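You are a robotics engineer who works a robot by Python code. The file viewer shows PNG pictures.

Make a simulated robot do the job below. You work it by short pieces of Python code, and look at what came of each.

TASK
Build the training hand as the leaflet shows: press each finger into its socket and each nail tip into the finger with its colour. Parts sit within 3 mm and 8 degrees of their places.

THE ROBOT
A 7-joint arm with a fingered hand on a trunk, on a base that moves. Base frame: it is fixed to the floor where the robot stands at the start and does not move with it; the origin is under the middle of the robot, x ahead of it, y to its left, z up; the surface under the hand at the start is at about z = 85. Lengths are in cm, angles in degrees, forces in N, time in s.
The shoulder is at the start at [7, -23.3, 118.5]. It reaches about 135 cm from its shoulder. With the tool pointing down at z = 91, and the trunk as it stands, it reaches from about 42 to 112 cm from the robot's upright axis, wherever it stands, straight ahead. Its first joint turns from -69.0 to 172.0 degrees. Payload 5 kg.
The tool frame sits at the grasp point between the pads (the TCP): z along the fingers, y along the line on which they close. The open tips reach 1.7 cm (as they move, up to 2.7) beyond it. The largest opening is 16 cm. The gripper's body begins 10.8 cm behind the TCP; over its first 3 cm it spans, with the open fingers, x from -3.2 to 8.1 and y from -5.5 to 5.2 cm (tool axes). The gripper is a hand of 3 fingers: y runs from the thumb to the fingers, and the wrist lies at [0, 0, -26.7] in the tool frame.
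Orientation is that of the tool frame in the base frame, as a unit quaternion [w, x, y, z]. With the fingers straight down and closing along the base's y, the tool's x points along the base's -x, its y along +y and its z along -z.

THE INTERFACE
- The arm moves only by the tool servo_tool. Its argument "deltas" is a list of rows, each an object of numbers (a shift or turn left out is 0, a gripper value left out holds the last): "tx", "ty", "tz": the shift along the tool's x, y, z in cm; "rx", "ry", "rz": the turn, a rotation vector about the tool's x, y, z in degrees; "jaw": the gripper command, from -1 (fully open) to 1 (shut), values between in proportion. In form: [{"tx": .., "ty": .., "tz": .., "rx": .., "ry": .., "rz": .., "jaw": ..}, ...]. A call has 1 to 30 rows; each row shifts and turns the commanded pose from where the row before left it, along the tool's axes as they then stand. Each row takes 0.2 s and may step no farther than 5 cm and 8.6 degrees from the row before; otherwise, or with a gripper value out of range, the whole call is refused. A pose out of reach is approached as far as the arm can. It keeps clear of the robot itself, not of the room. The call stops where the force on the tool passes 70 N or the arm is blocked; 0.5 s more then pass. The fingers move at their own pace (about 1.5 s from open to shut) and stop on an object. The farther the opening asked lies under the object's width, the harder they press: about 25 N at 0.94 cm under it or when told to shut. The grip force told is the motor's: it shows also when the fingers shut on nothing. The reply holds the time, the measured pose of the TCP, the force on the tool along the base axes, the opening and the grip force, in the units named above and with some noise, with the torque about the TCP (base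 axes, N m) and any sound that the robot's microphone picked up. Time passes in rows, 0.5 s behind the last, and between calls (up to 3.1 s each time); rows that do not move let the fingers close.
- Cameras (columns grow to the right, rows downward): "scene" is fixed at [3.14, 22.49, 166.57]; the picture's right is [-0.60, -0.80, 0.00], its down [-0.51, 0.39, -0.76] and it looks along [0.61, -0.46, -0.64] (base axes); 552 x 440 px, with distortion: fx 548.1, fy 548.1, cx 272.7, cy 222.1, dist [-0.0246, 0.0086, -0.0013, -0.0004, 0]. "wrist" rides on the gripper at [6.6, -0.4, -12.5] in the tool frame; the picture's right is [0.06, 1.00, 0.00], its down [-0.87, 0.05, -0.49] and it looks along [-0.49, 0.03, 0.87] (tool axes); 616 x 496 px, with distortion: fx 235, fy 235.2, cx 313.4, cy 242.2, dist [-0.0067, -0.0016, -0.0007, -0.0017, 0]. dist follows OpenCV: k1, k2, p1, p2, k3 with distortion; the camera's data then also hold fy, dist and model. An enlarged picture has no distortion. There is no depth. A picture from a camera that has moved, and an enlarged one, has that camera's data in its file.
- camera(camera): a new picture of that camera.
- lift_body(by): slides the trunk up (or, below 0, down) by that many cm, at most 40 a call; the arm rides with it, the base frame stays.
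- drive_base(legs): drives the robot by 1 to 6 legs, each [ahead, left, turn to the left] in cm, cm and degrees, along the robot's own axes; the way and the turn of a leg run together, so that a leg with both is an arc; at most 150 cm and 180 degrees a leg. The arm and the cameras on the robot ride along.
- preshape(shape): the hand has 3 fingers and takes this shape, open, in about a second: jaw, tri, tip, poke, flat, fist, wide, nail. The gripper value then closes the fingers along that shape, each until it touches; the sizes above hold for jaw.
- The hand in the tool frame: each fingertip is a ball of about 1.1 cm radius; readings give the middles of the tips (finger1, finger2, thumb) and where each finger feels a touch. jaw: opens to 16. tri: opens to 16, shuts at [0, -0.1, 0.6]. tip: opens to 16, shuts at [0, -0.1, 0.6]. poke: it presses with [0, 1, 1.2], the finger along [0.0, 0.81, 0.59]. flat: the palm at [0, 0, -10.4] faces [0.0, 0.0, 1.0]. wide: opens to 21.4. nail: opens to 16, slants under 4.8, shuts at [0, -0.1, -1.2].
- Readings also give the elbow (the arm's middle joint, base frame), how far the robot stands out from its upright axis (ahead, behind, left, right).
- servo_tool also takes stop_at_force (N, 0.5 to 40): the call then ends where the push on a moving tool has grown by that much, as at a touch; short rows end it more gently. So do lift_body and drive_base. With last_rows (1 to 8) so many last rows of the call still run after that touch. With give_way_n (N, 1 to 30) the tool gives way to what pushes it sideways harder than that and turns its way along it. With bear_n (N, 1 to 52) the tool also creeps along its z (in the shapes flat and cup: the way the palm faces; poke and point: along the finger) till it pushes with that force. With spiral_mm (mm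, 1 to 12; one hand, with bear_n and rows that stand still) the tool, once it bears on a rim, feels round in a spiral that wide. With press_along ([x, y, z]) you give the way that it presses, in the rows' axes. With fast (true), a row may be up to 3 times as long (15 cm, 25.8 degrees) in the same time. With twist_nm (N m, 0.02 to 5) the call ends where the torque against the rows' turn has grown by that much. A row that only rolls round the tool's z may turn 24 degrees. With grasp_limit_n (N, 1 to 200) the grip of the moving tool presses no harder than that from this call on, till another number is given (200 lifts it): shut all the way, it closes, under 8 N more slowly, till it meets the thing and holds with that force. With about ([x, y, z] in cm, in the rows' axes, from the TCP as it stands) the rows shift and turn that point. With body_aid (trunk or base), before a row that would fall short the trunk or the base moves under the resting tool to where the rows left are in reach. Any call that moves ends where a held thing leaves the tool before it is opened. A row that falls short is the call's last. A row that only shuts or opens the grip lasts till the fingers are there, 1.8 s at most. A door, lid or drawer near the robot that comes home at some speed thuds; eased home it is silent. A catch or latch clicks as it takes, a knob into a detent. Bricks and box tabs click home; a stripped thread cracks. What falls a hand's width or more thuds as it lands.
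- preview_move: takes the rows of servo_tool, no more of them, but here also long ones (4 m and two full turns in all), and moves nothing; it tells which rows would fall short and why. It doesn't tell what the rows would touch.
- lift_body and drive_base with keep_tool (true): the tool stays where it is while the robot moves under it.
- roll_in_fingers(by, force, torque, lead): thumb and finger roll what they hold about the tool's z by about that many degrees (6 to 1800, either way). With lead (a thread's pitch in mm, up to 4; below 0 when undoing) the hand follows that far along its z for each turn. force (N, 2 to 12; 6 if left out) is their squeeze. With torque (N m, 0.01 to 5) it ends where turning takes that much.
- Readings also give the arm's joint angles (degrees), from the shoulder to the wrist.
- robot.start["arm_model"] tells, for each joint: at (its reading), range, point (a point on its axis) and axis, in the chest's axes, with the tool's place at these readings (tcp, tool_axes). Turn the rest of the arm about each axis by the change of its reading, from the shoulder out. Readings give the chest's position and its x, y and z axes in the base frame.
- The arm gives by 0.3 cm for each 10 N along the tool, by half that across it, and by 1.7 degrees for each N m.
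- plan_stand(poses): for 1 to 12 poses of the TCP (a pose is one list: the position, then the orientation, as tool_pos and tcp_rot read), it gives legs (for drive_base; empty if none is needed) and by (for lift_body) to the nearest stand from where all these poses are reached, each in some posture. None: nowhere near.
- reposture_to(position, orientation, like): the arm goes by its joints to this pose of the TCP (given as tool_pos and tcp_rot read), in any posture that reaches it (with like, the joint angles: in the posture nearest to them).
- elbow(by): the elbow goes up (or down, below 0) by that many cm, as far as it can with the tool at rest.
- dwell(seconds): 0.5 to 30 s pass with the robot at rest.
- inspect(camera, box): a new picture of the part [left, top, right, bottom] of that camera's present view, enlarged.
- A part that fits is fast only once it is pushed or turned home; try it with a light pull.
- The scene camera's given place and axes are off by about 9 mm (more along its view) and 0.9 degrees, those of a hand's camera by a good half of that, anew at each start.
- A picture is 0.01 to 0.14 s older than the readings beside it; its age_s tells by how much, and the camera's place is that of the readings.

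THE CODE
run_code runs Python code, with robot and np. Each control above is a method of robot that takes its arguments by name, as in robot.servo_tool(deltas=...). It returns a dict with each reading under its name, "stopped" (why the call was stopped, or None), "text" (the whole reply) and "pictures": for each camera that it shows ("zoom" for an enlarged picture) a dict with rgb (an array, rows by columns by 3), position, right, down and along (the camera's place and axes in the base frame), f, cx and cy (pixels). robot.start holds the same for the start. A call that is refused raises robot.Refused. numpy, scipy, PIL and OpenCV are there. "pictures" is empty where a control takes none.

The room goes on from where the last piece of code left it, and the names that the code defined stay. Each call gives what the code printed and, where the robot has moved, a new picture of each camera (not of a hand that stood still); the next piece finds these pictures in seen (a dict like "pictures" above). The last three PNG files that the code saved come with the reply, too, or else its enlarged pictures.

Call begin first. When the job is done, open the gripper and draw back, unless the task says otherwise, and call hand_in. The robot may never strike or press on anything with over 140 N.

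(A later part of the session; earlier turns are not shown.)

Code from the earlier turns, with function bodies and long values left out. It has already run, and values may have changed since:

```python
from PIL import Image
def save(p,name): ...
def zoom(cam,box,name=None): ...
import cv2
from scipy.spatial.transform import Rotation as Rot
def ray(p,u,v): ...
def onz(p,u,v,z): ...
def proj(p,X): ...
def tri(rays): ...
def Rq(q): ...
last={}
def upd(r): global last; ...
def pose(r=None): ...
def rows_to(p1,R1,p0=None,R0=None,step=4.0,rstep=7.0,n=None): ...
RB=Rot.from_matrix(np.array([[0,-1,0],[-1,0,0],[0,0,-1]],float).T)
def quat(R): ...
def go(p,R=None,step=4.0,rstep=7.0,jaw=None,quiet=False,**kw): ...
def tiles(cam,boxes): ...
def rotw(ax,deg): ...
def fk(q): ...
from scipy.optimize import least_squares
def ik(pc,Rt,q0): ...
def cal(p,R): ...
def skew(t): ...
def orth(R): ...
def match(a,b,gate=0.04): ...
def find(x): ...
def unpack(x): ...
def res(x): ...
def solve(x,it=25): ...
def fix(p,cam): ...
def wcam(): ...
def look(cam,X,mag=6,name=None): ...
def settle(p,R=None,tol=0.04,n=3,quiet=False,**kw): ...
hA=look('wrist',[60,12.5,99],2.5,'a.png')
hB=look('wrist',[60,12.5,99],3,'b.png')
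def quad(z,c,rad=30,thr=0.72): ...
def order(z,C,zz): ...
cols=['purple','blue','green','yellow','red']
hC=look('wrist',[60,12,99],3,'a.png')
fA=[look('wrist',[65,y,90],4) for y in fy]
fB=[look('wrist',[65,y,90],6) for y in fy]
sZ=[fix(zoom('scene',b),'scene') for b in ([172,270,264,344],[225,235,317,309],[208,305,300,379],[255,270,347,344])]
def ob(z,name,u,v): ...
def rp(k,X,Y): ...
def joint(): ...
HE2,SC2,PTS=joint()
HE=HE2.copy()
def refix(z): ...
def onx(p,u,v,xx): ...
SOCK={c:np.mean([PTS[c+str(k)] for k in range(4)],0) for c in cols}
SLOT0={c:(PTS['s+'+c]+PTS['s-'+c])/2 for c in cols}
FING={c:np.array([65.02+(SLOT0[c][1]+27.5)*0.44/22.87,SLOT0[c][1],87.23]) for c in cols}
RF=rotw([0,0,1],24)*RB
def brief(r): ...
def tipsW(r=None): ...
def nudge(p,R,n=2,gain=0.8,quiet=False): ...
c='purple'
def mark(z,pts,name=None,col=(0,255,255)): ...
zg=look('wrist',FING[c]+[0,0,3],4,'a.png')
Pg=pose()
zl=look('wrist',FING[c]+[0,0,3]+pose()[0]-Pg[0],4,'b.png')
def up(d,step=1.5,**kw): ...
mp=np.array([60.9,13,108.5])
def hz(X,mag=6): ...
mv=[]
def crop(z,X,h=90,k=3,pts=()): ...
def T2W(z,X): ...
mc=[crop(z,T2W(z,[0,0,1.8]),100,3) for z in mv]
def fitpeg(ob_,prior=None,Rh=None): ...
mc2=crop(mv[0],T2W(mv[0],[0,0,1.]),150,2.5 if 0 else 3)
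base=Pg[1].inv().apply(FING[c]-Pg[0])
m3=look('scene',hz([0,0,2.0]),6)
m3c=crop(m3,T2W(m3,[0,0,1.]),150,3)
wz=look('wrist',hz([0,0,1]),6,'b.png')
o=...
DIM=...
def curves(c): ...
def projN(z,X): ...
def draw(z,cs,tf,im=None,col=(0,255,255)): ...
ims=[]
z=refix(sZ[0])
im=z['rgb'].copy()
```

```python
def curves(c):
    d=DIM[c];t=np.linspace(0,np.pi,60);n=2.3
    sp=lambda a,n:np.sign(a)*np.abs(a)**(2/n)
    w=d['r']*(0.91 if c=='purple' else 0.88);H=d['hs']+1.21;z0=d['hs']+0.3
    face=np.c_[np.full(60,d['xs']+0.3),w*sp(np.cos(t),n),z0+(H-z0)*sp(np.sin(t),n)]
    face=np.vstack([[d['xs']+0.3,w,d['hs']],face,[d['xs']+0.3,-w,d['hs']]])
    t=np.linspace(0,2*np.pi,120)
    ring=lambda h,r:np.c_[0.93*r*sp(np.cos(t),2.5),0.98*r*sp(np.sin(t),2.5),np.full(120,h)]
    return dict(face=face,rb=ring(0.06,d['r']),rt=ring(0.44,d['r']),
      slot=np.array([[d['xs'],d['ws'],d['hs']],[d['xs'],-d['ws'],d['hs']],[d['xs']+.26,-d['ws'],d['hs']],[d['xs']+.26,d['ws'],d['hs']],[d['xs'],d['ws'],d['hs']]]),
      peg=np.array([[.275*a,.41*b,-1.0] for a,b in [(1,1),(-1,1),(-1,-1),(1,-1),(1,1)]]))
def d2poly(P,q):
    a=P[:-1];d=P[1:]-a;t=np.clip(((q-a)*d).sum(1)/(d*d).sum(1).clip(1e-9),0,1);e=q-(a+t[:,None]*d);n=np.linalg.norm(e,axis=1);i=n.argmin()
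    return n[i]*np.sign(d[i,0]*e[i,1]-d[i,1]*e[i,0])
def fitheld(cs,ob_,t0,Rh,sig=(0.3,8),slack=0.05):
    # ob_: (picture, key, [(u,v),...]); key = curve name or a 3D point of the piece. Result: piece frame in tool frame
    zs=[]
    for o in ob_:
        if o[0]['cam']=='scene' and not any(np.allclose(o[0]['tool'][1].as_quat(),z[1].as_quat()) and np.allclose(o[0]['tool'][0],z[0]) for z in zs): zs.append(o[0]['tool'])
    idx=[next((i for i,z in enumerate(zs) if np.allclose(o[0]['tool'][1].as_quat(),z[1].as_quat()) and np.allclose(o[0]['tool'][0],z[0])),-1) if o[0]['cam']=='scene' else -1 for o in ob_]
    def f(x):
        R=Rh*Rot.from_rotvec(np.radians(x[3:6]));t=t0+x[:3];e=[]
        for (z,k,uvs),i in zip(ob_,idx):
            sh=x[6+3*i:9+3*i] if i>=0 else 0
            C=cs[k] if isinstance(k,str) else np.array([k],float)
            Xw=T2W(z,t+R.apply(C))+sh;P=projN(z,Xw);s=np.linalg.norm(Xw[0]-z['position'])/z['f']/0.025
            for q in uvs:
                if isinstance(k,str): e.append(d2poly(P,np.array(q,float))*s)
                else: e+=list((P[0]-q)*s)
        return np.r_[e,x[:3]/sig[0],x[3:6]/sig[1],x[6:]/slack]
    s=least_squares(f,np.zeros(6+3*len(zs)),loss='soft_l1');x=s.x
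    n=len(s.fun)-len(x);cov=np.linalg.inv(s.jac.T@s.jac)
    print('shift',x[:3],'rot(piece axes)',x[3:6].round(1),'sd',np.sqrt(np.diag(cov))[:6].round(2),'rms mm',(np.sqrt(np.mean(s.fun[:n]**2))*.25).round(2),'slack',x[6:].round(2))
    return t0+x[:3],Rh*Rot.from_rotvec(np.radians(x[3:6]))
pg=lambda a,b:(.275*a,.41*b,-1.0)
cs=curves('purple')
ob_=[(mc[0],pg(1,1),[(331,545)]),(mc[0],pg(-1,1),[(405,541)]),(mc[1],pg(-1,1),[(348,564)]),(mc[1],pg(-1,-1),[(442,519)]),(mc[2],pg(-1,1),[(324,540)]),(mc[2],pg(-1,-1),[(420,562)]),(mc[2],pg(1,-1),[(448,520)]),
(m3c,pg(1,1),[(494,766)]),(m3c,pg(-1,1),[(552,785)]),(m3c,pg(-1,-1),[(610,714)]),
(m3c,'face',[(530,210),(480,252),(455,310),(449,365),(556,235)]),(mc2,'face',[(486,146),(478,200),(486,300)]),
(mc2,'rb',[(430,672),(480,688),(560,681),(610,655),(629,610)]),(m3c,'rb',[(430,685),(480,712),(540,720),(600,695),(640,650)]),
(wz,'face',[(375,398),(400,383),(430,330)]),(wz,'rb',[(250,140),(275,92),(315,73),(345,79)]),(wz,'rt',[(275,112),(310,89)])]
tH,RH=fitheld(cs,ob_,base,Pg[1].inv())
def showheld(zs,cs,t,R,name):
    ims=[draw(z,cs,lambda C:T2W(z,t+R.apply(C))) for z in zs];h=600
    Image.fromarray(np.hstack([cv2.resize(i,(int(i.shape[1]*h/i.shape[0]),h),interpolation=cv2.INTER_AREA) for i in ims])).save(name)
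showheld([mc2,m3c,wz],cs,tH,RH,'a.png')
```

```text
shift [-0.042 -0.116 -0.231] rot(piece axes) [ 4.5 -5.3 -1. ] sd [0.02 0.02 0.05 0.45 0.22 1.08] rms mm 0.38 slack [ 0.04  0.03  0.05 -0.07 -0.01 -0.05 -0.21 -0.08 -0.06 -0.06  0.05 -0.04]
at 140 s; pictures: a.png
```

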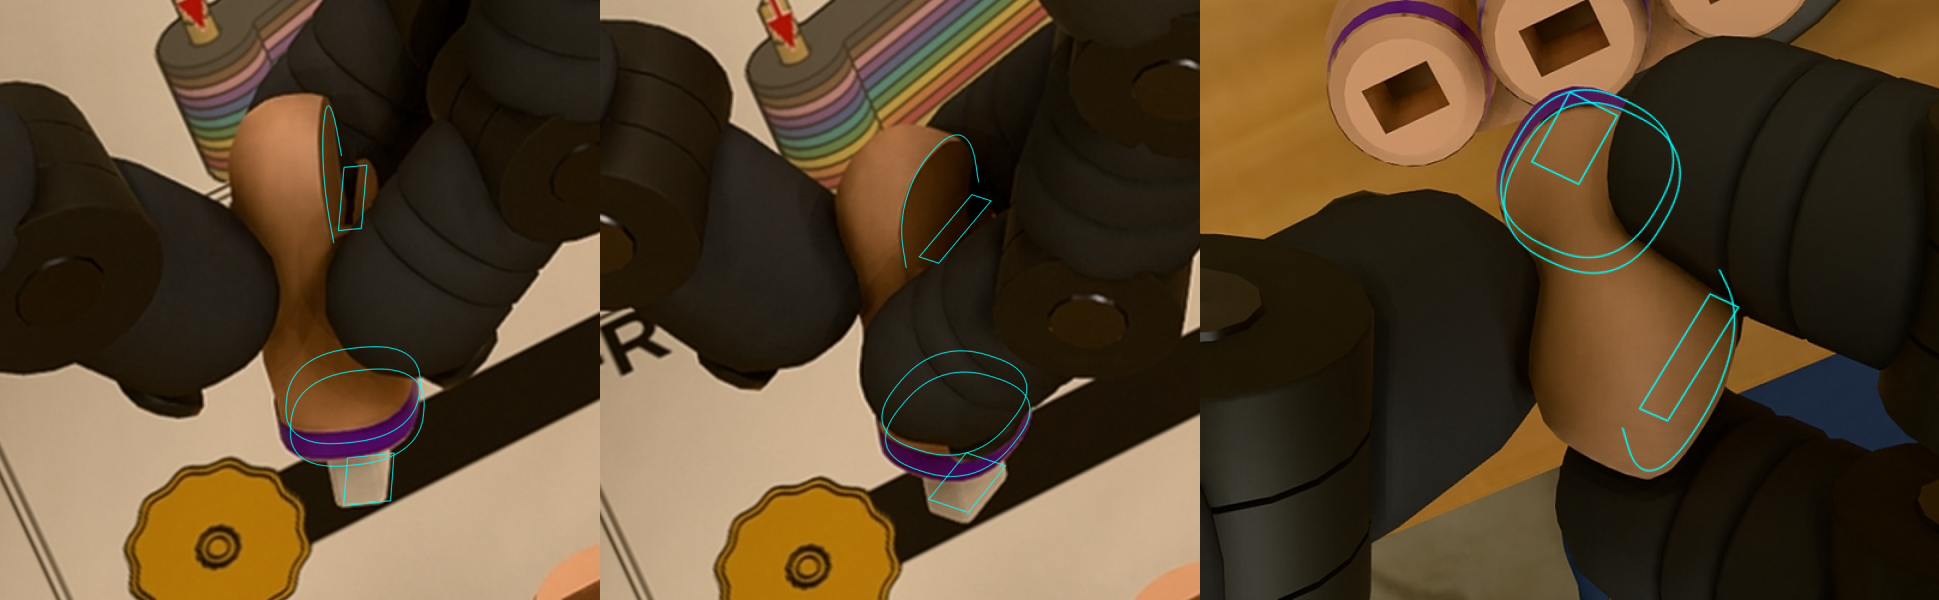

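```python
def setpeg(ob_,L,a=.275,b=.41):
    return [(z,(a*np.sign(k[0]),b*np.sign(k[1]),-L) if not isinstance(k,str) else k,u) for z,k,u in ob_]
for L in (1.1,1.2,1.3,1.4):
    print(L);fitheld(cs,setpeg(ob_,L),base,Pg[1].inv())
```

```text
1.1
shift [-0.031 -0.123 -0.249] rot(piece axes) [ 4.1 -5.5 -1.1] sd [0.02 0.02 0.05 0.34 0.18 0.98] rms mm 0.28 slack [ 0.04  0.02  0.05 -0.04 -0.02 -0.03 -0.15 -0.07 -0.05 -0.06  0.04 -0.04]
1.2
shift [-0.015 -0.131 -0.26 ] rot(piece axes) [ 3.6 -5.7 -1.2] sd [0.02 0.02 0.04 0.28 0.16 0.91] rms mm 0.27 slack [ 0.04  0.01  0.06 -0.01 -0.01 -0.01 -0.08 -0.05 -0.04 -0.05  0.03 -0.03]
1.3
shift [ 0.001 -0.14  -0.278] rot(piece axes) [ 3.2 -5.9 -1.1] sd [0.02 0.01 0.04 0.33 0.17 0.94] rms mm 0.36 slack [ 0.04  0.    0.06  0.01 -0.01  0.01 -0.04 -0.03 -0.03 -0.04  0.02 -0.03]
1.4
shift [ 0.011 -0.151 -0.305] rot(piece axes) [ 3.  -6.1 -1.2] sd [0.02 0.01 0.04 0.4  0.18 0.97] rms mm 0.5 slack [ 0.03 -0.    0.04  0.03 -0.01  0.03 -0.01 -0.02 -0.01 -0.05  0.01 -0.04]
at 140 s; pictures: none, as the robot has not moved
```

```python
PL=1.18
_curves=curves
def curves(c):
    cs=_curves(c);cs['peg'][:,2]=-PL;return cs
pg=lambda a,b:(.275*a,.41*b,-PL)
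cs=curves('purple')
tH,RH=fitheld(cs,setpeg(ob_,PL),base,Pg[1].inv())
RP=rotw([0,0,1],-1.17)
def toolfor(basepos,Rp=None):
    Rp=RP if Rp is None else Rp
    R=Rp*RH.inv();return np.array(basepos)-R.apply(tH),R
def sockc(c): return {'s':np.array([PTS[c+str(k)] for k in (0,1,2,3,0)])}
def check(c,name='a.png'):
    upd(robot.dwell(seconds=0.5))
    zs=look('scene',SOCK[c]+[0,0,1],6);zs=crop(zs,SOCK[c]+[0,0,0.8],75,4);zw=look('wrist',SOCK[c]+[0,0,1],6)
    ims=[]
    for z in (zs,zw):
        im=draw(z,{k:cs[k] for k in ('peg','rb')},lambda C:T2W(z,tH+RH.apply(C)))
        for cc in cols: draw(z,sockc(cc),lambda C:C,im,(255,255,0))
        ims.append(np.pad(im,((0,600-im.shape[0]),(0,0),(0,0))))
    Image.fromarray(np.hstack(ims)).save(name);return zs,zw
p,R=toolfor(SOCK[c]+[0,0,PL+3.5]);RREF=R
go(p,R);nudge(p,R);zs1,zw1=check(c,'a.png')
p,R=toolfor(SOCK[c]+[0,0,PL+0.8]);go(p,R,step=0.7,stop_at_force=4);nudge(p,R);print(p);zs2,zw2=check(c,'b.png')
```

```text
shift [-0.018 -0.129 -0.258] rot(piece axes) [ 3.7 -5.7 -1.2] sd [0.02 0.02 0.04 0.29 0.17 0.91] rms mm 0.27 slack [ 0.04  0.01  0.06 -0.02 -0.01 -0.02 -0.09 -0.06 -0.05 -0.05  0.03 -0.03]
t 141.4 pos [ 61.19  15.71 107.34] rot [-0.  -0.6 -0.1] F [-0.7, -0.4, -0.6] open 0.61 grip 18.5 stop None
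t 142.5 pos [ 61.24  15.92 107.18] rot [ 0.   0.2 -0.1] F [0.1, -0.1, -0.4] open 0.61 grip 18.3 stop None
t 144.6 pos [ 61.49  15.65 104.45] rot [ 0.  -0.3  0.5] F [0.5, -0.1, -0.3] open 0.61 grip 17.6 stop None
t 145.6 pos [ 61.29  15.84 104.5 ] rot [-0.1 -0.1 -0. ] F [-0.5, -0.7, 1.3] open 0.61 grip 17.8 stop None
[ 61.312  15.7   104.451]
at 146 s; pictures: scene, wrist, a.png, b.png
```

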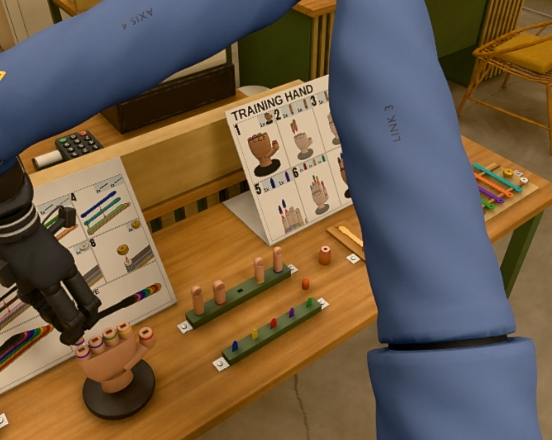

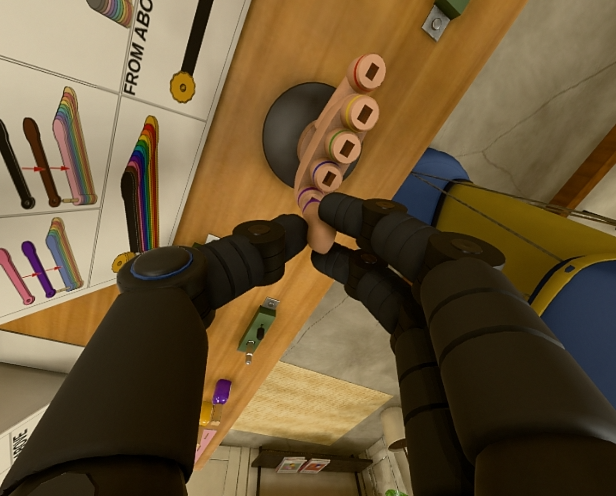

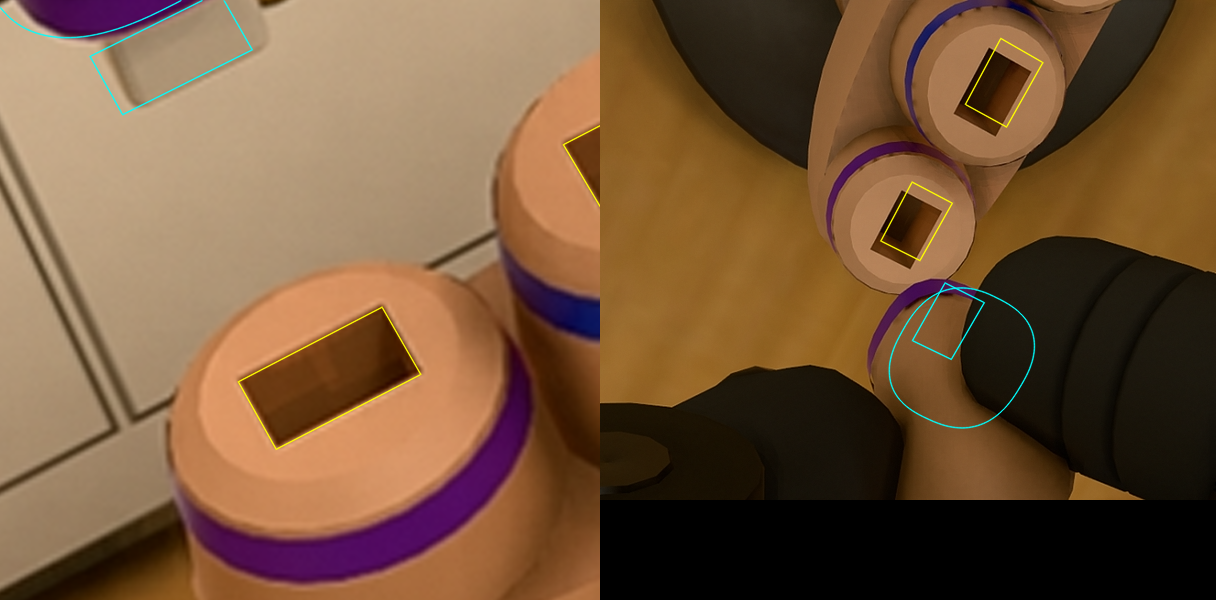

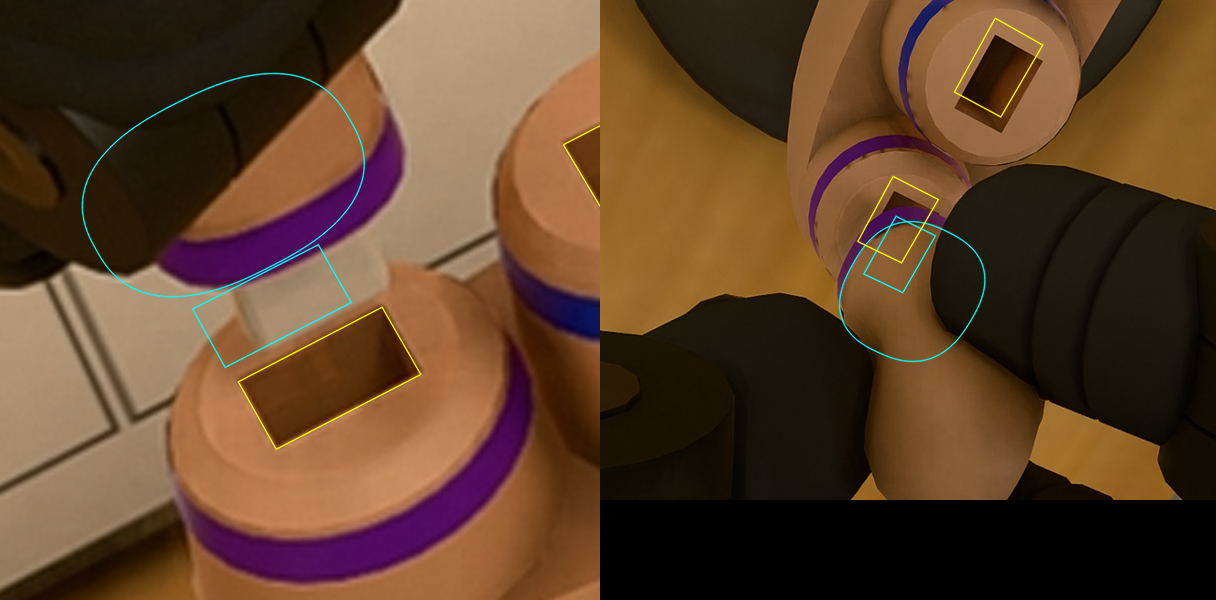

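```python
for nm,z in [('zg',zg),('zl',zl),('wz',wz),('zw1',zw1),('zw2',zw2),('hA',hA),('hB',hB),('hC',hC),('fA',fA[0]),('fB',fB[0])]:
    p,R=z['tool'];r_=z['raw']
    print(nm,R.inv().apply(np.array(r_['position'])-p),R.inv().apply(r_['along']),R.inv().apply(r_['right']),r_['age_s'])
for i in range(3):
    r=upd(robot.dwell(seconds=0.5));brief(r)
zw3=look('wrist',hz([0,0,1]),6)
def warp_to(z,ref):
    H=np.array([[ref['f']/z['f'],0,ref['cx']-z['cx']*ref['f']/z['f']],[0,ref['f']/z['f'],ref['cy']-z['cy']*ref['f']/z['f']]])
    return cv2.warpAffine(z['rgb'],H,ref['rgb'].shape[1::-1])
Image.fromarray(np.hstack([wz['rgb'],warp_to(zw2,wz),warp_to(zw3,wz)])).save('a.png')
print(last['text'])
```

```text
zg [  6.518  -0.64  -12.336] [-0.49   0.033  0.871] [ 0.063  0.998 -0.003] 0.075
zl [  6.61   -0.383 -12.273] [-0.49   0.031  0.871] [ 0.061  0.998 -0.001] 0.095
wz [  6.503  -0.383 -12.43 ] [-0.49   0.029  0.871] [0.06  0.998 0.001] 0.069
zw1 [  6.557  -0.644 -12.396] [-0.49   0.031  0.871] [0.064 0.998 0.   ] 0.072
zw2 [  6.622  -0.481 -12.351] [-0.49   0.034  0.871] [ 0.063  0.998 -0.004] 0.092
hA [  6.686  -0.666 -12.537] [-0.489  0.029  0.872] [0.059 0.998 0.   ] 0.067
hB [  6.597  -0.352 -12.204] [-0.491  0.029  0.871] [0.061 0.998 0.001] 0.088
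hC [  6.676  -0.551 -12.381] [-0.491  0.031  0.871] [0.064 0.998 0.001] 0.091
fA [  6.494  -0.43  -12.472] [-0.491  0.03   0.871] [0.063 0.998 0.001] 0.094
fB [  6.583  -0.292 -12.475] [-0.49   0.029  0.871] [0.062 0.998 0.001] 0.09
t 146.6 pos [ 61.31  15.87 104.52] rot [-0.1 -0.1 -0. ] F [0.16, 0.16, 0.1] open 0.61 grip 17.7 stop None
t 147.1 pos [ 61.31  15.86 104.52] rot [-0.1 -0.1 -0. ] F [0.15, -0.2, -0.19] open 0.61 grip 18.1 stop None
t 147.7 pos [ 61.31  15.86 104.52] rot [-0.1 -0.1 -0. ] F [0.29, 0.53, -0.09] open 0.61 grip 17.6 stop None
t: 147.7
tool_pos: [61.31, 15.86, 104.52]
tcp_rot: [0.053, 0.837, -0.543, -0.023]
ft_force: [-0.2, 0.6, -0.3]
mean force: [0.29, 0.53, -0.09]
wrist_torque: [-0.01, 0.0, 0.01]
opening: 0.61
finger_force: 17.6
shape: tip
fingertips: [[1.49, 1.25, 0.62], [-1.51, 1.03, 0.47], [-0.06, -1.28, 0.4]]
touch: [[0.95, 0.85, 0.6], [-0.87, 0.85, 0.49], [0.24, -0.5, 0.52]]
joint angles: [-34.2, 140.1, 38.6, 116.7, -68.3, 36.5, -26.3]
elbow: [45.55, -19.46, 153.35]
trunk travel left (down, up): [-57.5, 36.5]
robot x, y, heading: [-9.99, 18.07, 25.2]
stands out: [73.0, 28.0, 28.0, 68.1]
chest position: [-9.43, 17.62, 118.29]
chest axes: [[0.9051, 0.4252, -0.0037], [-0.4252, 0.9051, 0.0043], [0.0051, -0.0023, 1.0]]
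at 148 s; pictures: scene, wrist, a.png
```

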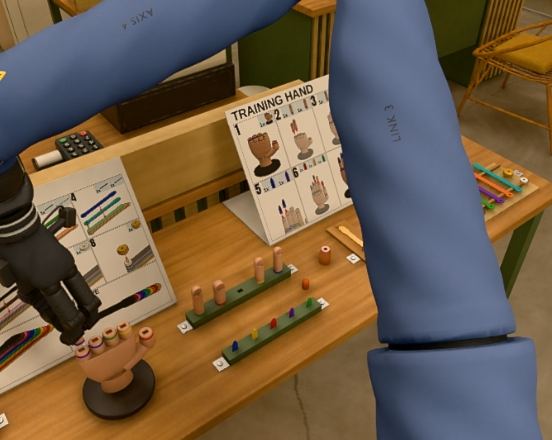

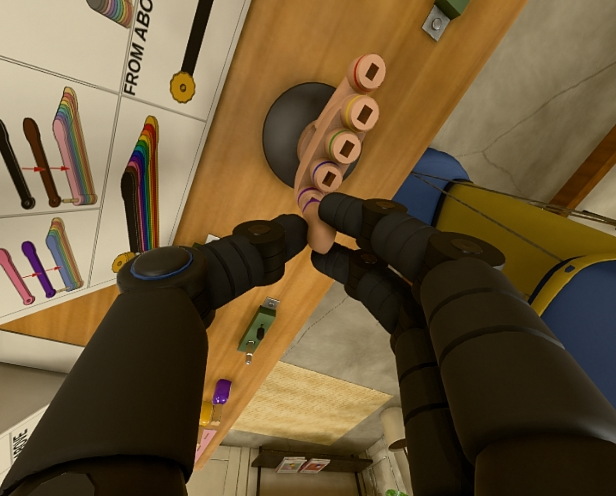

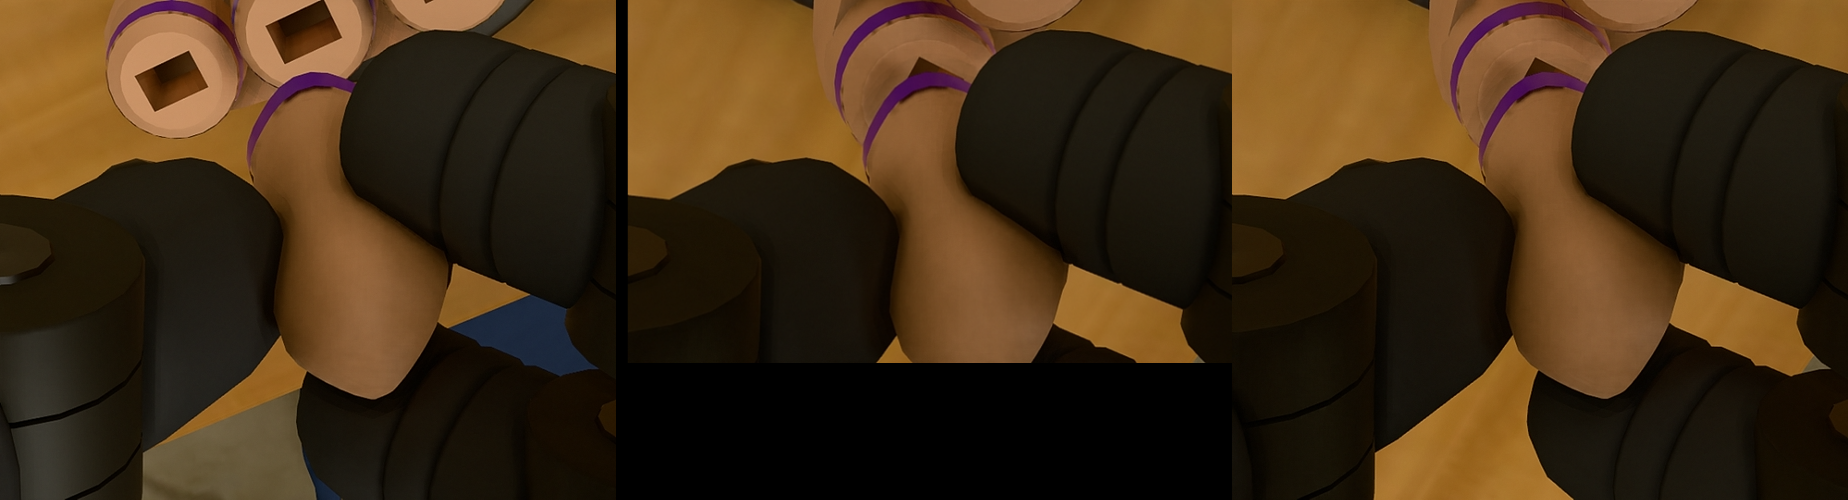

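```python
allz=[zg,zl,wz,zw1,zw2,hA,hB,hC,fA[0],fB[0]]
Rc_n=Rot.concatenate([z['tool'][1].inv()*Rot.from_matrix(orth(np.array([z['raw'][k] for k in ('right','down','along')]).T)) for z in allz]).mean()
CT=np.array([6.59,-0.43,-12.43])+Rc_n.apply(HE[3:]);CR=Rc_n*Rot.from_rotvec(HE[:3])
EST=list(pose())
def setcam(z,T):
    q=dict(z);q['tool']=(np.array(T[0]),T[1])
    if z['cam']=='wrist':
        q['position']=T[0]+T[1].apply(CT);q['right'],q['down'],q['along']=(T[1]*CR).as_matrix().T
    return q
_look=look
def look(cam,X,mag=6,name=None): return setcam(_look(cam,X,mag,name),EST)
def hz(X): return EST[0]+EST[1].apply(X)
def mv_(p,R=None,step=3.0,rstep=7.0,jaw=None,quiet=False,tail=0,blend=True,**kw):
    R=EST[1] if R is None else R;p=np.array(p,float)
    dist=np.linalg.norm(p-EST[0]);ang=np.degrees((R*EST[1].inv()).magnitude())
    rows=rows_to(p,R,EST[0],EST[1],step=step,rstep=rstep)+[{'tx':0}]*tail
    if jaw is not None: rows[0]['jaw']=jaw
    while rows:
        r=upd(robot.servo_tool(deltas=rows[:30],**kw)); rows=rows[30:]
        if r['stopped']: break
    pm,Rm=pose()
    if r['stopped'] or np.linalg.norm(pm-p)>0.5: EST[:]=[pm,Rm]
    else:
        k=0.5 if blend and (dist>8 or ang>15) else 0
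        EST[:]=[p+k*(pm-p),R*Rot.from_rotvec(0.3*(R.inv()*Rm).as_rotvec())]
    if not quiet: print('t',r['t'],'est',EST[0],'read-est',pm-EST[0],np.degrees((Rm*R.inv()).as_rotvec()).round(1),'F',r.get('mean force',r['ft_force']),'open',r['opening'],'grip',r['finger_force'],'stop',r['stopped'])
    return r
wz_=setcam(wz,wz['tool'])
ob2=[(wz_ if z is wz else z,k,u) for z,k,u in setpeg(ob_,PL)]
tH,RH=fitheld(cs,ob2,base,Pg[1].inv(),slack=0.1)
def locate(ob_,apply=True,sig=0.15):
    # (picture, kind, 3D point, pixel): kind 'w' = world point seen by the wrist camera, 'h' = point of the held piece seen by the scene camera
    T0=ob_[0][0]['tool']
    def f(x):
        T=(T0[0]+x[:3],Rot.from_rotvec(np.radians(x[3:]))*T0[1]);e=[]
        for z,k,X,uv in ob_:
            q=setcam(z,T);Xw=np.array(X) if k=='w' else T2W(q,tH+RH.apply(X))
            e+=list((projN(q,Xw)[0]-uv)*np.linalg.norm(Xw-q['position'])/q['f']/0.02)
        return np.r_[e,x[:3]/sig,x[3:]/0.15]
    s=least_squares(f,np.zeros(6),loss='soft_l1');x=s.x
    print('tool correction',x,'rms mm',(np.sqrt(np.mean(s.fun[:-6]**2))*.2).round(2))
    T=[T0[0]+x[:3],Rot.from_rotvec(np.radians(x[3:]))*T0[1]]
    if apply: EST[:]=T
    return T
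def sockobs(z,cc,guess=None):
    g=proj(z,SOCK[cc]) if guess is None else guess
    rad=int(0.85*z['f']/np.linalg.norm(SOCK[cc]-z['position']))
    q=order(z,quad(z,g,rad=rad,thr=0.75),SOCK[cc][2]);return [(z,'w',PTS[cc+str(k)],q[k]) for k in range(4)]
def showcheck(zs,zw,name):
    ims=[]
    for z in (zs,zw):
        z=setcam(z,EST)
        im=draw(z,{k:cs[k] for k in ('peg','rb')},lambda C:T2W(z,tH+RH.apply(C)))
        for cc in cols: draw(z,sockc(cc),lambda C:C,im,(255,255,0))
        ims.append(np.pad(im,((0,600-im.shape[0]),(0,0),(0,0))))
    Image.fromarray(np.hstack(ims)).save(name)
zw=look('wrist',SOCK['blue'],4)
o=sockobs(zw,'blue')+sockobs(zw,'green')
zs=setcam(zs2,EST)
locate(o+[(zs,'h',pg(-1,1),(259,351)),(zs,'h',pg(-1,-1),(388,287))])
showcheck(zs,zw2,'a.png');print('peg bottom - socket',T2W({'tool':EST},tH+RH.apply([0,0,-PL]))-SOCK[c])
```

```text
shift [ 0.049 -0.148 -0.235] rot(piece axes) [ 3.8 -5.7 -1.2] sd [0.03 0.02 0.06 0.3  0.17 0.92] rms mm 0.26 slack [ 0.01 -0.01  0.05 -0.03  0.03 -0.03 -0.06  0.01 -0.05 -0.1   0.04 -0.03]
tool correction [ 0.068 -0.196 -0.14  -0.01  -0.007 -0.024] rms mm 0.11
peg bottom - socket [ 0.118 -0.101  0.706]
at 148 s; pictures: a.png
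```

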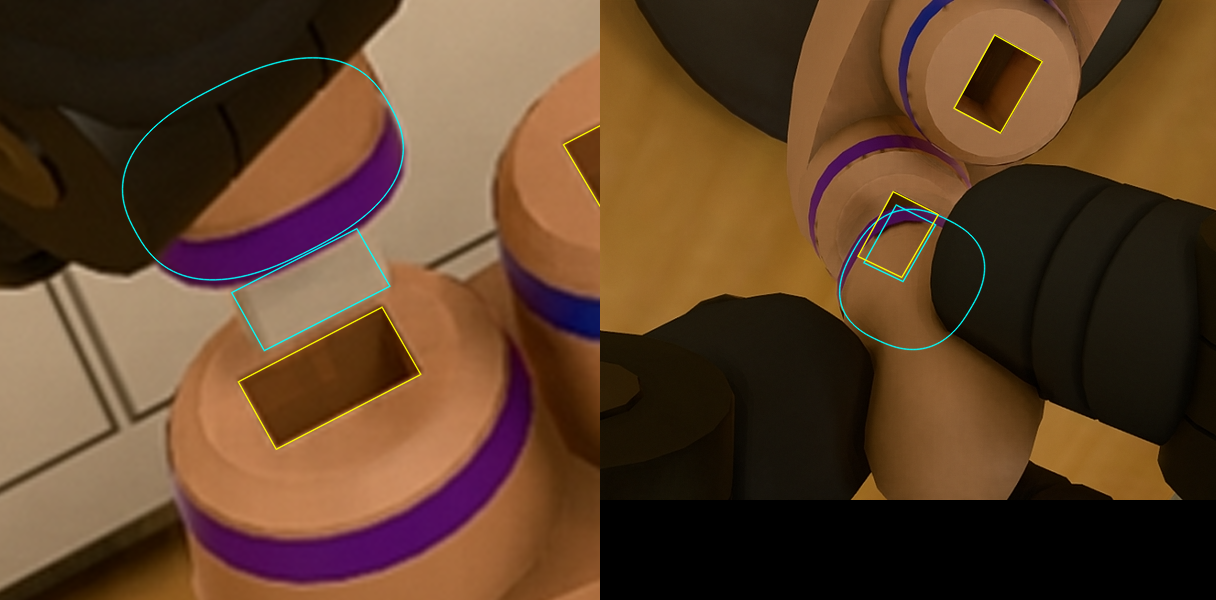

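```python
def hover(c,h,**kw):
    p,R=toolfor(SOCK[c]+[0,0,PL+h]);return mv_(p,R,step=0.7,tail=2,**kw)
def views2(c):
    zs=look('scene',SOCK[c]+[0,0,1],6);zs=crop(zs,SOCK[c]+[0,0,0.8],75,4);zw=look('wrist',SOCK[c]+[0,-1.5,1],4);return zs,zw
hover(c,0.2)
zs,zw=views2(c)
locate(sockobs(zw,'blue')+sockobs(zw,'green'))
showcheck(zs,zw,'a.png');print('peg bottom - socket',hz(tH+RH.apply([0,0,-PL]))-SOCK[c])
```

```text
t 148.4 est [ 61.269  15.76  103.874] read-est [-0.069  0.14   0.136] [-0.1 -0.1 -0. ] F [-0.02, 0.1, -0.08] open 0.61 grip 17.8 stop None
tool correction [ 0.009 -0.007  0.039 -0.005 -0.003 -0.016] rms mm 0.04
peg bottom - socket [ 0.012 -0.009  0.239]
at 148 s; pictures: scene, wrist, a.png
```

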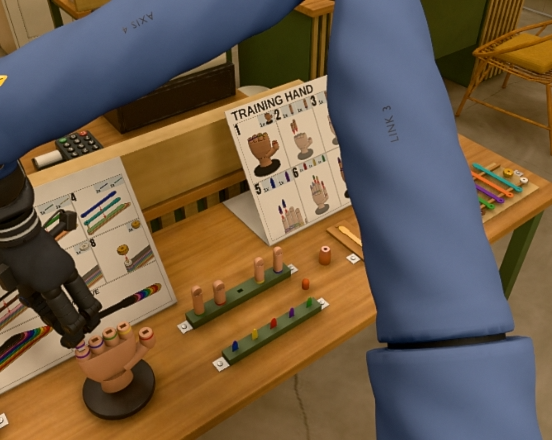

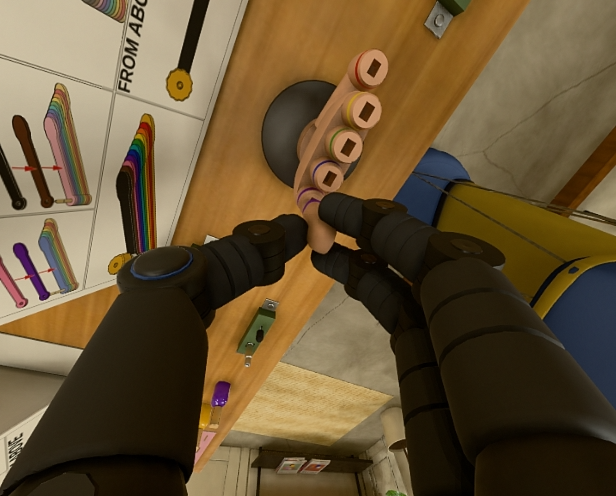

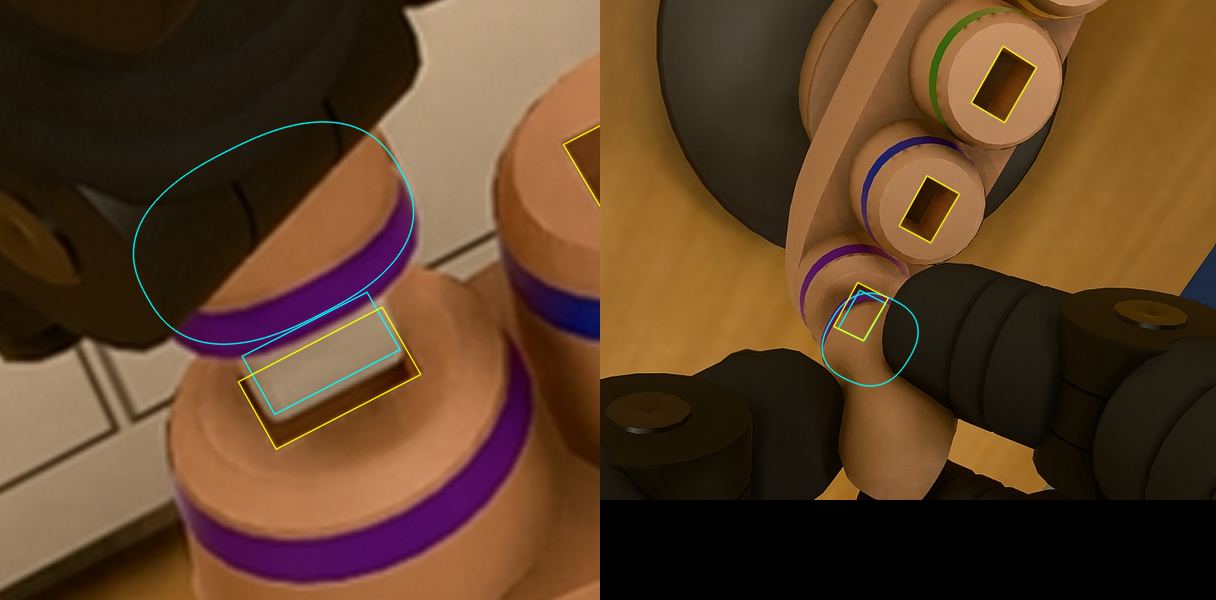

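```python
def push(d,n=1,lim=12,step=0.15):
    for i in range(n):
        r=mv_(EST[0]+[0,0,-d],step=step,tail=2,stop_at_force=lim,quiet=True)
        F=np.array(r.get('mean force',r['ft_force']))
        print('z',EST[0][2].round(2),'read',r['tool_pos'],'F',F,'T',r['wrist_torque'],'open',r['opening'],r['stopped'],[l for l in r['text'].split('\n') if 'sound' in l or 'click' in l or 'heard' in l])
        if r['stopped'] or F[2]>lim: break
    return r
r=push(0.25,6,lim=10)
print('base - socket',hz(tH)-SOCK[c]);print(r['text'])
zs,zw=views2(c);showcheck(zs,zw,'a.png')
```

```text
z 103.66 read [61.21, 15.85, 103.77] F [-0.2   0.3  -0.16] T [0.02, 0.01, -0.03] open 0.61 None []
z 103.41 read [61.21, 15.79, 103.69] F [ 0.06 -0.08  0.69] T [0.05, -0.02, -0.02] open 0.61 None []
z 103.16 read [61.28, 15.78, 103.27] F [ 0.74 -0.06  0.42] T [-0.01, -0.02, -0.03] open 0.61 None []
z 102.91 read [61.21, 15.86, 103.04] F [ 0.4  -0.27 -0.18] T [0.01, 0.0, -0.02] open 0.61 None []
z 102.66 read [61.1, 15.86, 102.74] F [ 0.38  0.33 -0.02] T [0.01, -0.01, 0.01] open 0.61 None []
z 102.41 read [61.16, 15.86, 102.76] F [-0.79  1.2   1.34] T [-0.03, -0.04, -0.02] open 0.62 None ['heard: snap']
base - socket [ 0.013 -0.012 -0.081]
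t: 154.5
tool_pos: [61.16, 15.86, 102.76]
tcp_rot: [0.054, 0.837, -0.544, -0.023]
ft_force: [-0.4, 1.0, 1.5]
mean force: [-0.79, 1.2, 1.34]
wrist_torque: [-0.03, -0.04, -0.02]
opening: 0.62
finger_force: 17.7
shape: tip
fingertips: [[1.49, 1.23, 0.56], [-1.51, 1.03, 0.47], [-0.06, -1.28, 0.4]]
touch: [[0.86, 0.84, 0.62], [-0.82, 0.79, 0.42], [0.2, -0.5, 0.49]]
joint angles: [-35.9, 139.4, 39.1, 117.5, -67.8, 34.6, -25.3]
elbow: [46.57, -19.71, 152.31]
joints allow a turn about the tool's z of: [200.0, -150.0]
trunk travel left (down, up): [-57.5, 36.5]
robot x, y, heading: [-9.99, 18.07, 25.2]
stands out: [72.8, 28.0, 28.0, 68.5]
chest position: [-9.46, 17.71, 118.5]
chest axes: [[0.9051, 0.4252, -0.0036], [-0.4252, 0.9051, 0.0041], [0.005, -0.0022, 1.0]]
heard: snap
at 155 s; pictures: scene, wrist, a.png
```

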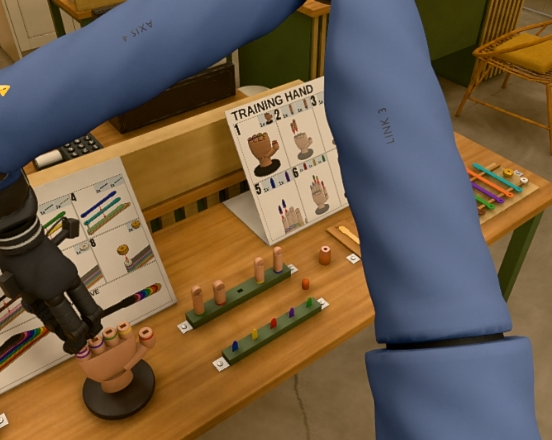

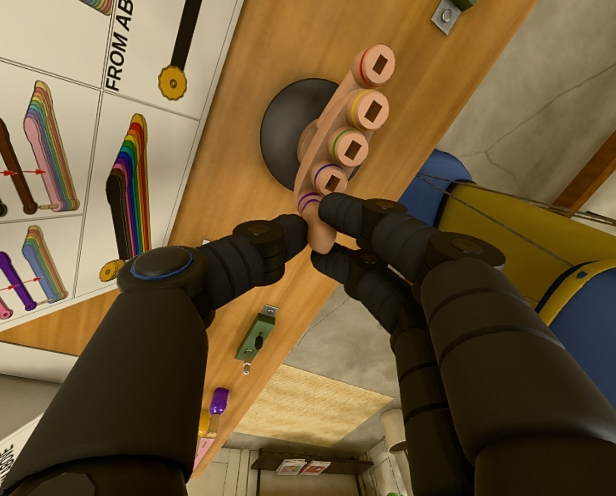

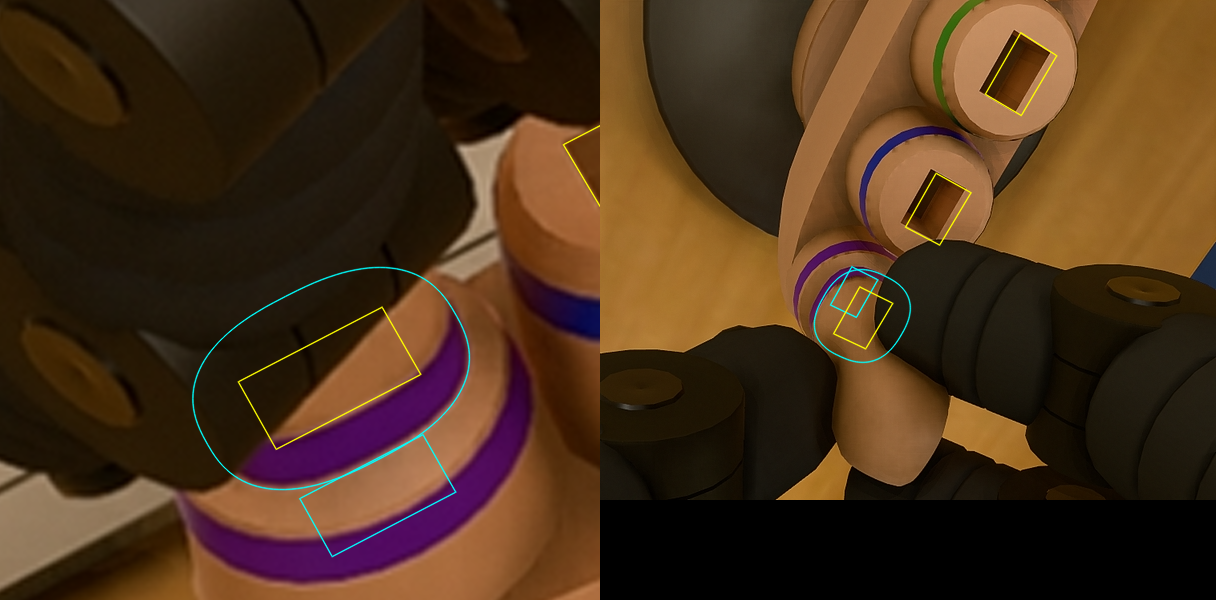

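```python
r=push(0.15,2,lim=7)
mv_(EST[0]+[0,0,0.25],tail=2)
r=upd(robot.servo_tool(deltas=[{'jaw':0.62},{'tx':0},{'tx':0}]));brief(r);print(r.get('touch'))
mv_(EST[0]+[0,0,7],step=1,stop_at_force=5)
mv_([62,-5,112],RF)
z=look('scene',SOCK[c]+[0,-3,1],5)
Image.fromarray(draw(z,cs,lambda C:SOCK[c]+RP.apply(C))).save('a.png')
```

```text
z 102.26 read [61.17, 15.86, 102.73] F [-0.05  2.04  5.83] T [0.01, -0.03, -0.06] open 0.62 None []
z 102.58 read [61.08, 15.79, 102.58] F [-0.19  2.38  8.34] T [-0.04, -0.03, 0.0] open 0.64 None []
t 157.2 est [ 61.08  15.79 102.83] read-est [ 0.    0.   -0.21] [0.1 0.4 0.1] F [-1.22, 2.36, 2.67] open 0.63 grip 17.8 stop None
t 159.4 pos [ 61.06  15.81 102.61] rot [-0.1  0.1  0. ] F [-0.36, 0.83, 0.52] open 2.94 grip 0.1 stop None
None
t 162.6 est [ 61.08  15.79 109.83] read-est [ 0.21  0.06 -0.38] [0.1 0.2 0.1] F [0.4, -0.2, 0.1] open 2.93 grip 0.1 stop None
t 164.5 est [ 62.105  -4.955 111.815] read-est [ 0.105  0.045 -0.185] [0.4 0.3 0.2] F [-1.1, -0.2, 0.3] open 2.93 grip 0.1 stop None
at 164 s; pictures: scene, wrist, a.png
```

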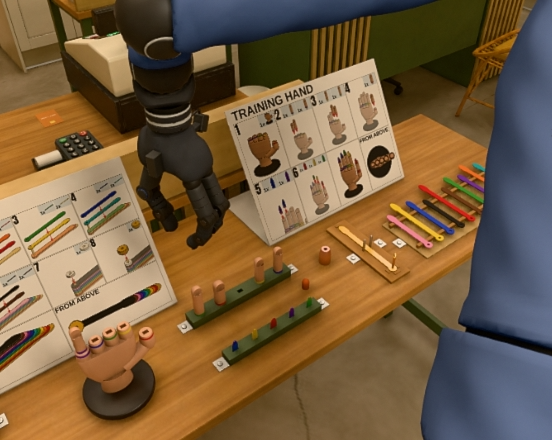

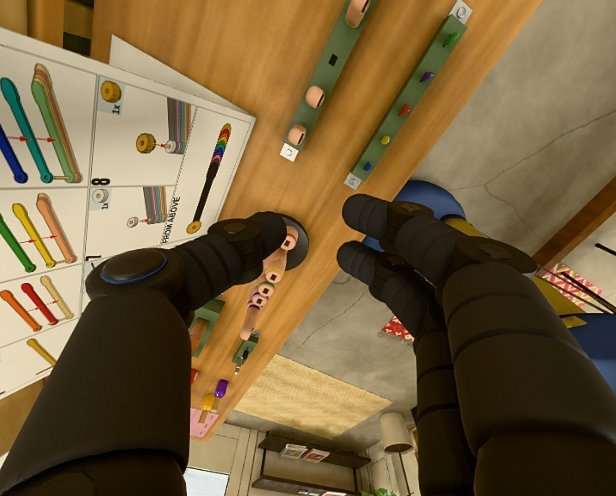

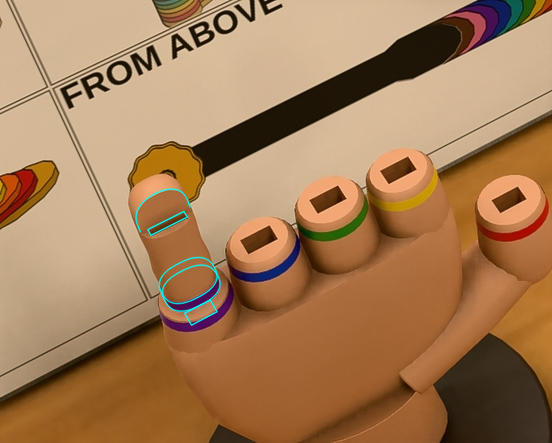

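```python
def mv_(p,R=None,step=3.0,rstep=7.0,jaw=None,quiet=False,tail=0,k=None,**kw):
    R=EST[1] if R is None else R;p=np.array(p,float)
    dist=np.linalg.norm(p-EST[0]);ang=np.degrees((R*EST[1].inv()).magnitude())
    rows=rows_to(p,R,EST[0],EST[1],step=step,rstep=rstep)+[{'tx':0}]*tail
    if jaw is not None: rows[0]['jaw']=jaw
    while rows:
        r=upd(robot.servo_tool(deltas=rows[:30],**kw)); rows=rows[30:]
        if r['stopped']: break
    pm,Rm=pose()
    if r['stopped'] or np.linalg.norm(pm-p)>0.7: EST[:]=[pm,Rm]
    else:
        if k is None: k=0.5 if (dist>6 or ang>15) else (0.3 if dist>2 else 0)
        EST[:]=[p+k*(pm-p),R*Rot.from_rotvec(0.3*(R.inv()*Rm).as_rotvec())]
    if not quiet: print('t',r['t'],'est',EST[0],'read-est',pm-EST[0],np.degrees((Rm*R.inv()).as_rotvec()).round(1),'F',r.get('mean force',r['ft_force']),'open',r['opening'],'grip',r['finger_force'],'stop',r['stopped'],[l for l in r['text'].split('\n') if 'heard' in l])
    return r
def tipsW(): return EST[0]+EST[1].apply(np.array(last['fingertips']))
def approachF(c,RF=RF):
    global cs
    cs=curves(c)
    g=FING[c]+[0,0,DIM[c]['hs']-0.75+0.55]-RF.apply([0,0.22,0])
    mv_(g+[0,0,11],RF,jaw=0.58,tail=1);mv_(g+[0,0,4.5],RF,step=2,tail=1)
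    mv_(g,RF,step=1,stop_at_force=4,tail=2)
    z=look('wrist',FING[c]+[0,0,3],4);zs=look('scene',FING[c]+[0,0,3],6)
    im=[draw(q,cs,lambda C:FING[c]+RP.apply(C)) for q in (z,zs)]
    Image.fromarray(np.hstack([im[0],np.pad(im[1],((0,57),(0,0),(0,0)))])).save('a.png')
    return g,z
c='blue';g,zg=approachF(c)
```

```text
t 166.8 est [ 65.293 -25.17  103.026] read-est [ 0.027 -0.06   0.064] [-0.3  0.   0.2] F [-0.1, -0.4, -0.2] open 3.24 grip 0.1 stop None []
t 169.0 est [ 65.343 -25.125  96.401] read-est [ 0.077 -0.015 -0.061] [-0.3  0.   0.2] F [-0.5, 0.6, 0.7] open 3.24 grip 0.2 stop None []
t 171.4 est [ 65.261 -25.122  91.946] read-est [-0.011 -0.028 -0.036] [-0.3  0.2  0.2] F [0.0, 0.26, -0.06] open 3.24 grip 0.0 stop None []
at 171 s; pictures: scene, wrist, a.png
```

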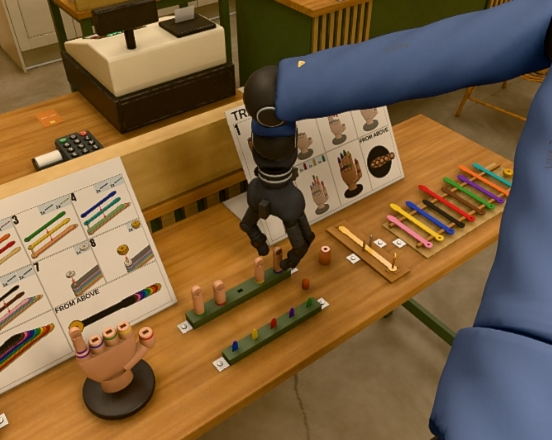

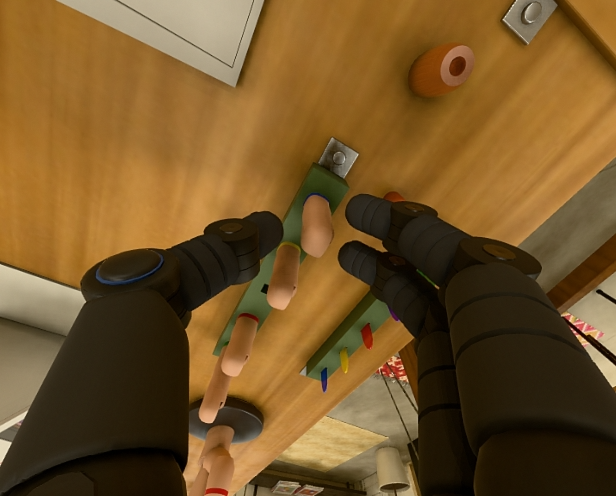

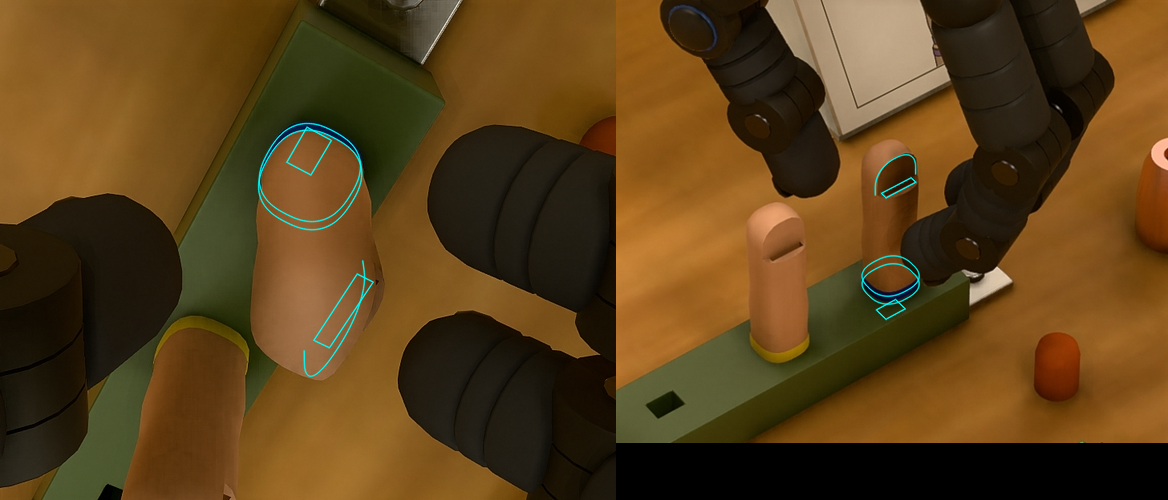

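```python
def graspF(c,force=7):
    global tH,RH,base,Pg
    r=upd(robot.servo_tool(deltas=[{'jaw':1.0},{'tx':0},{'tx':0}],grasp_limit_n=force));print(r['opening'],r['finger_force'],r['fingertips'],r.get('touch'),r['mean force'])
    Pg=tuple(EST);base=EST[1].inv().apply(FING[c]-EST[0]);tH,RH=base,EST[1].inv()*RP
    r=mv_(EST[0]+[0,0,1.8],step=0.3,stop_at_force=5)
    if r['stopped']: return False
    r=mv_(EST[0]+[0,0,5],step=1.5);print(r.get('touch'));return True
def measureF(c,mp,angs=(80,24)):
    mv_([EST[0][0],EST[0][1],mp[2]],step=3,quiet=True)
    out=[]
    for a in angs:
        mv_(mp,rotw([0,0,1],a)*RB,tail=3)
        z=look('scene',hz(tH+[0,0,-2]),6);out.append(crop(z,hz(tH+[0,0,-2]),150,2))
    out.append(look('wrist',hz([0,0,1]),6))
    Image.fromarray(np.hstack([np.pad(z['rgb'],((0,600-z['rgb'].shape[0]),(0,0),(0,0))) for z in out])).save('a.png')
    showheld(out,cs,tH,RH,'b.png');print(last['fingertips'],last['finger_force'])
    return out
if graspF(c): M=measureF(c,[60.8,9,112.5])
```

```text
0.85 5.3 [[1.44, 1.58, 0.62], [-1.5, 1.4, 0.58], [0.02, -1.5, 0.47]] [[0.91, 1.0, 0.62], [-1.0, 0.83, 0.61], [0.23, -0.63, 0.5]] [-0.26, 0.12, 0.06]
t 174.6 est [ 65.261 -25.122  93.746] read-est [0.109 0.032 0.074] [-0.2 -0.   0.2] F [-0.2, -0.2, 0.6] open 0.81 grip 7.0 stop None []
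t 175.8 est [ 65.269 -25.092  98.747] read-est [0.021 0.072 0.003] [-0.1 -0.   0.1] F [-0.1, 0.9, -0.8] open 0.8 grip 7.4 stop None []
[[0.93, 0.92, 0.64], [-1.02, 0.82, 0.61], [0.17, -0.57, 0.45]]
t 180.9 est [ 60.775   8.96  112.52 ] read-est [-0.025 -0.04   0.02 ] [ 0.4  0.1 -0.1] F [0.09, 0.15, 0.16] open 0.83 grip 6.9 stop None []
t 183.1 est [ 60.89    9.035 112.625] read-est [0.09  0.035 0.125] [ 0.2 -0.1 -0.2] F [-0.02, 0.38, -0.15] open 0.76 grip 7.1 stop None []
[[1.44, 1.58, 0.62], [-1.5, 1.41, 0.68], [0.02, -1.5, 0.47]] 7.1
at 183 s; pictures: scene, wrist, a.png, b.png
```

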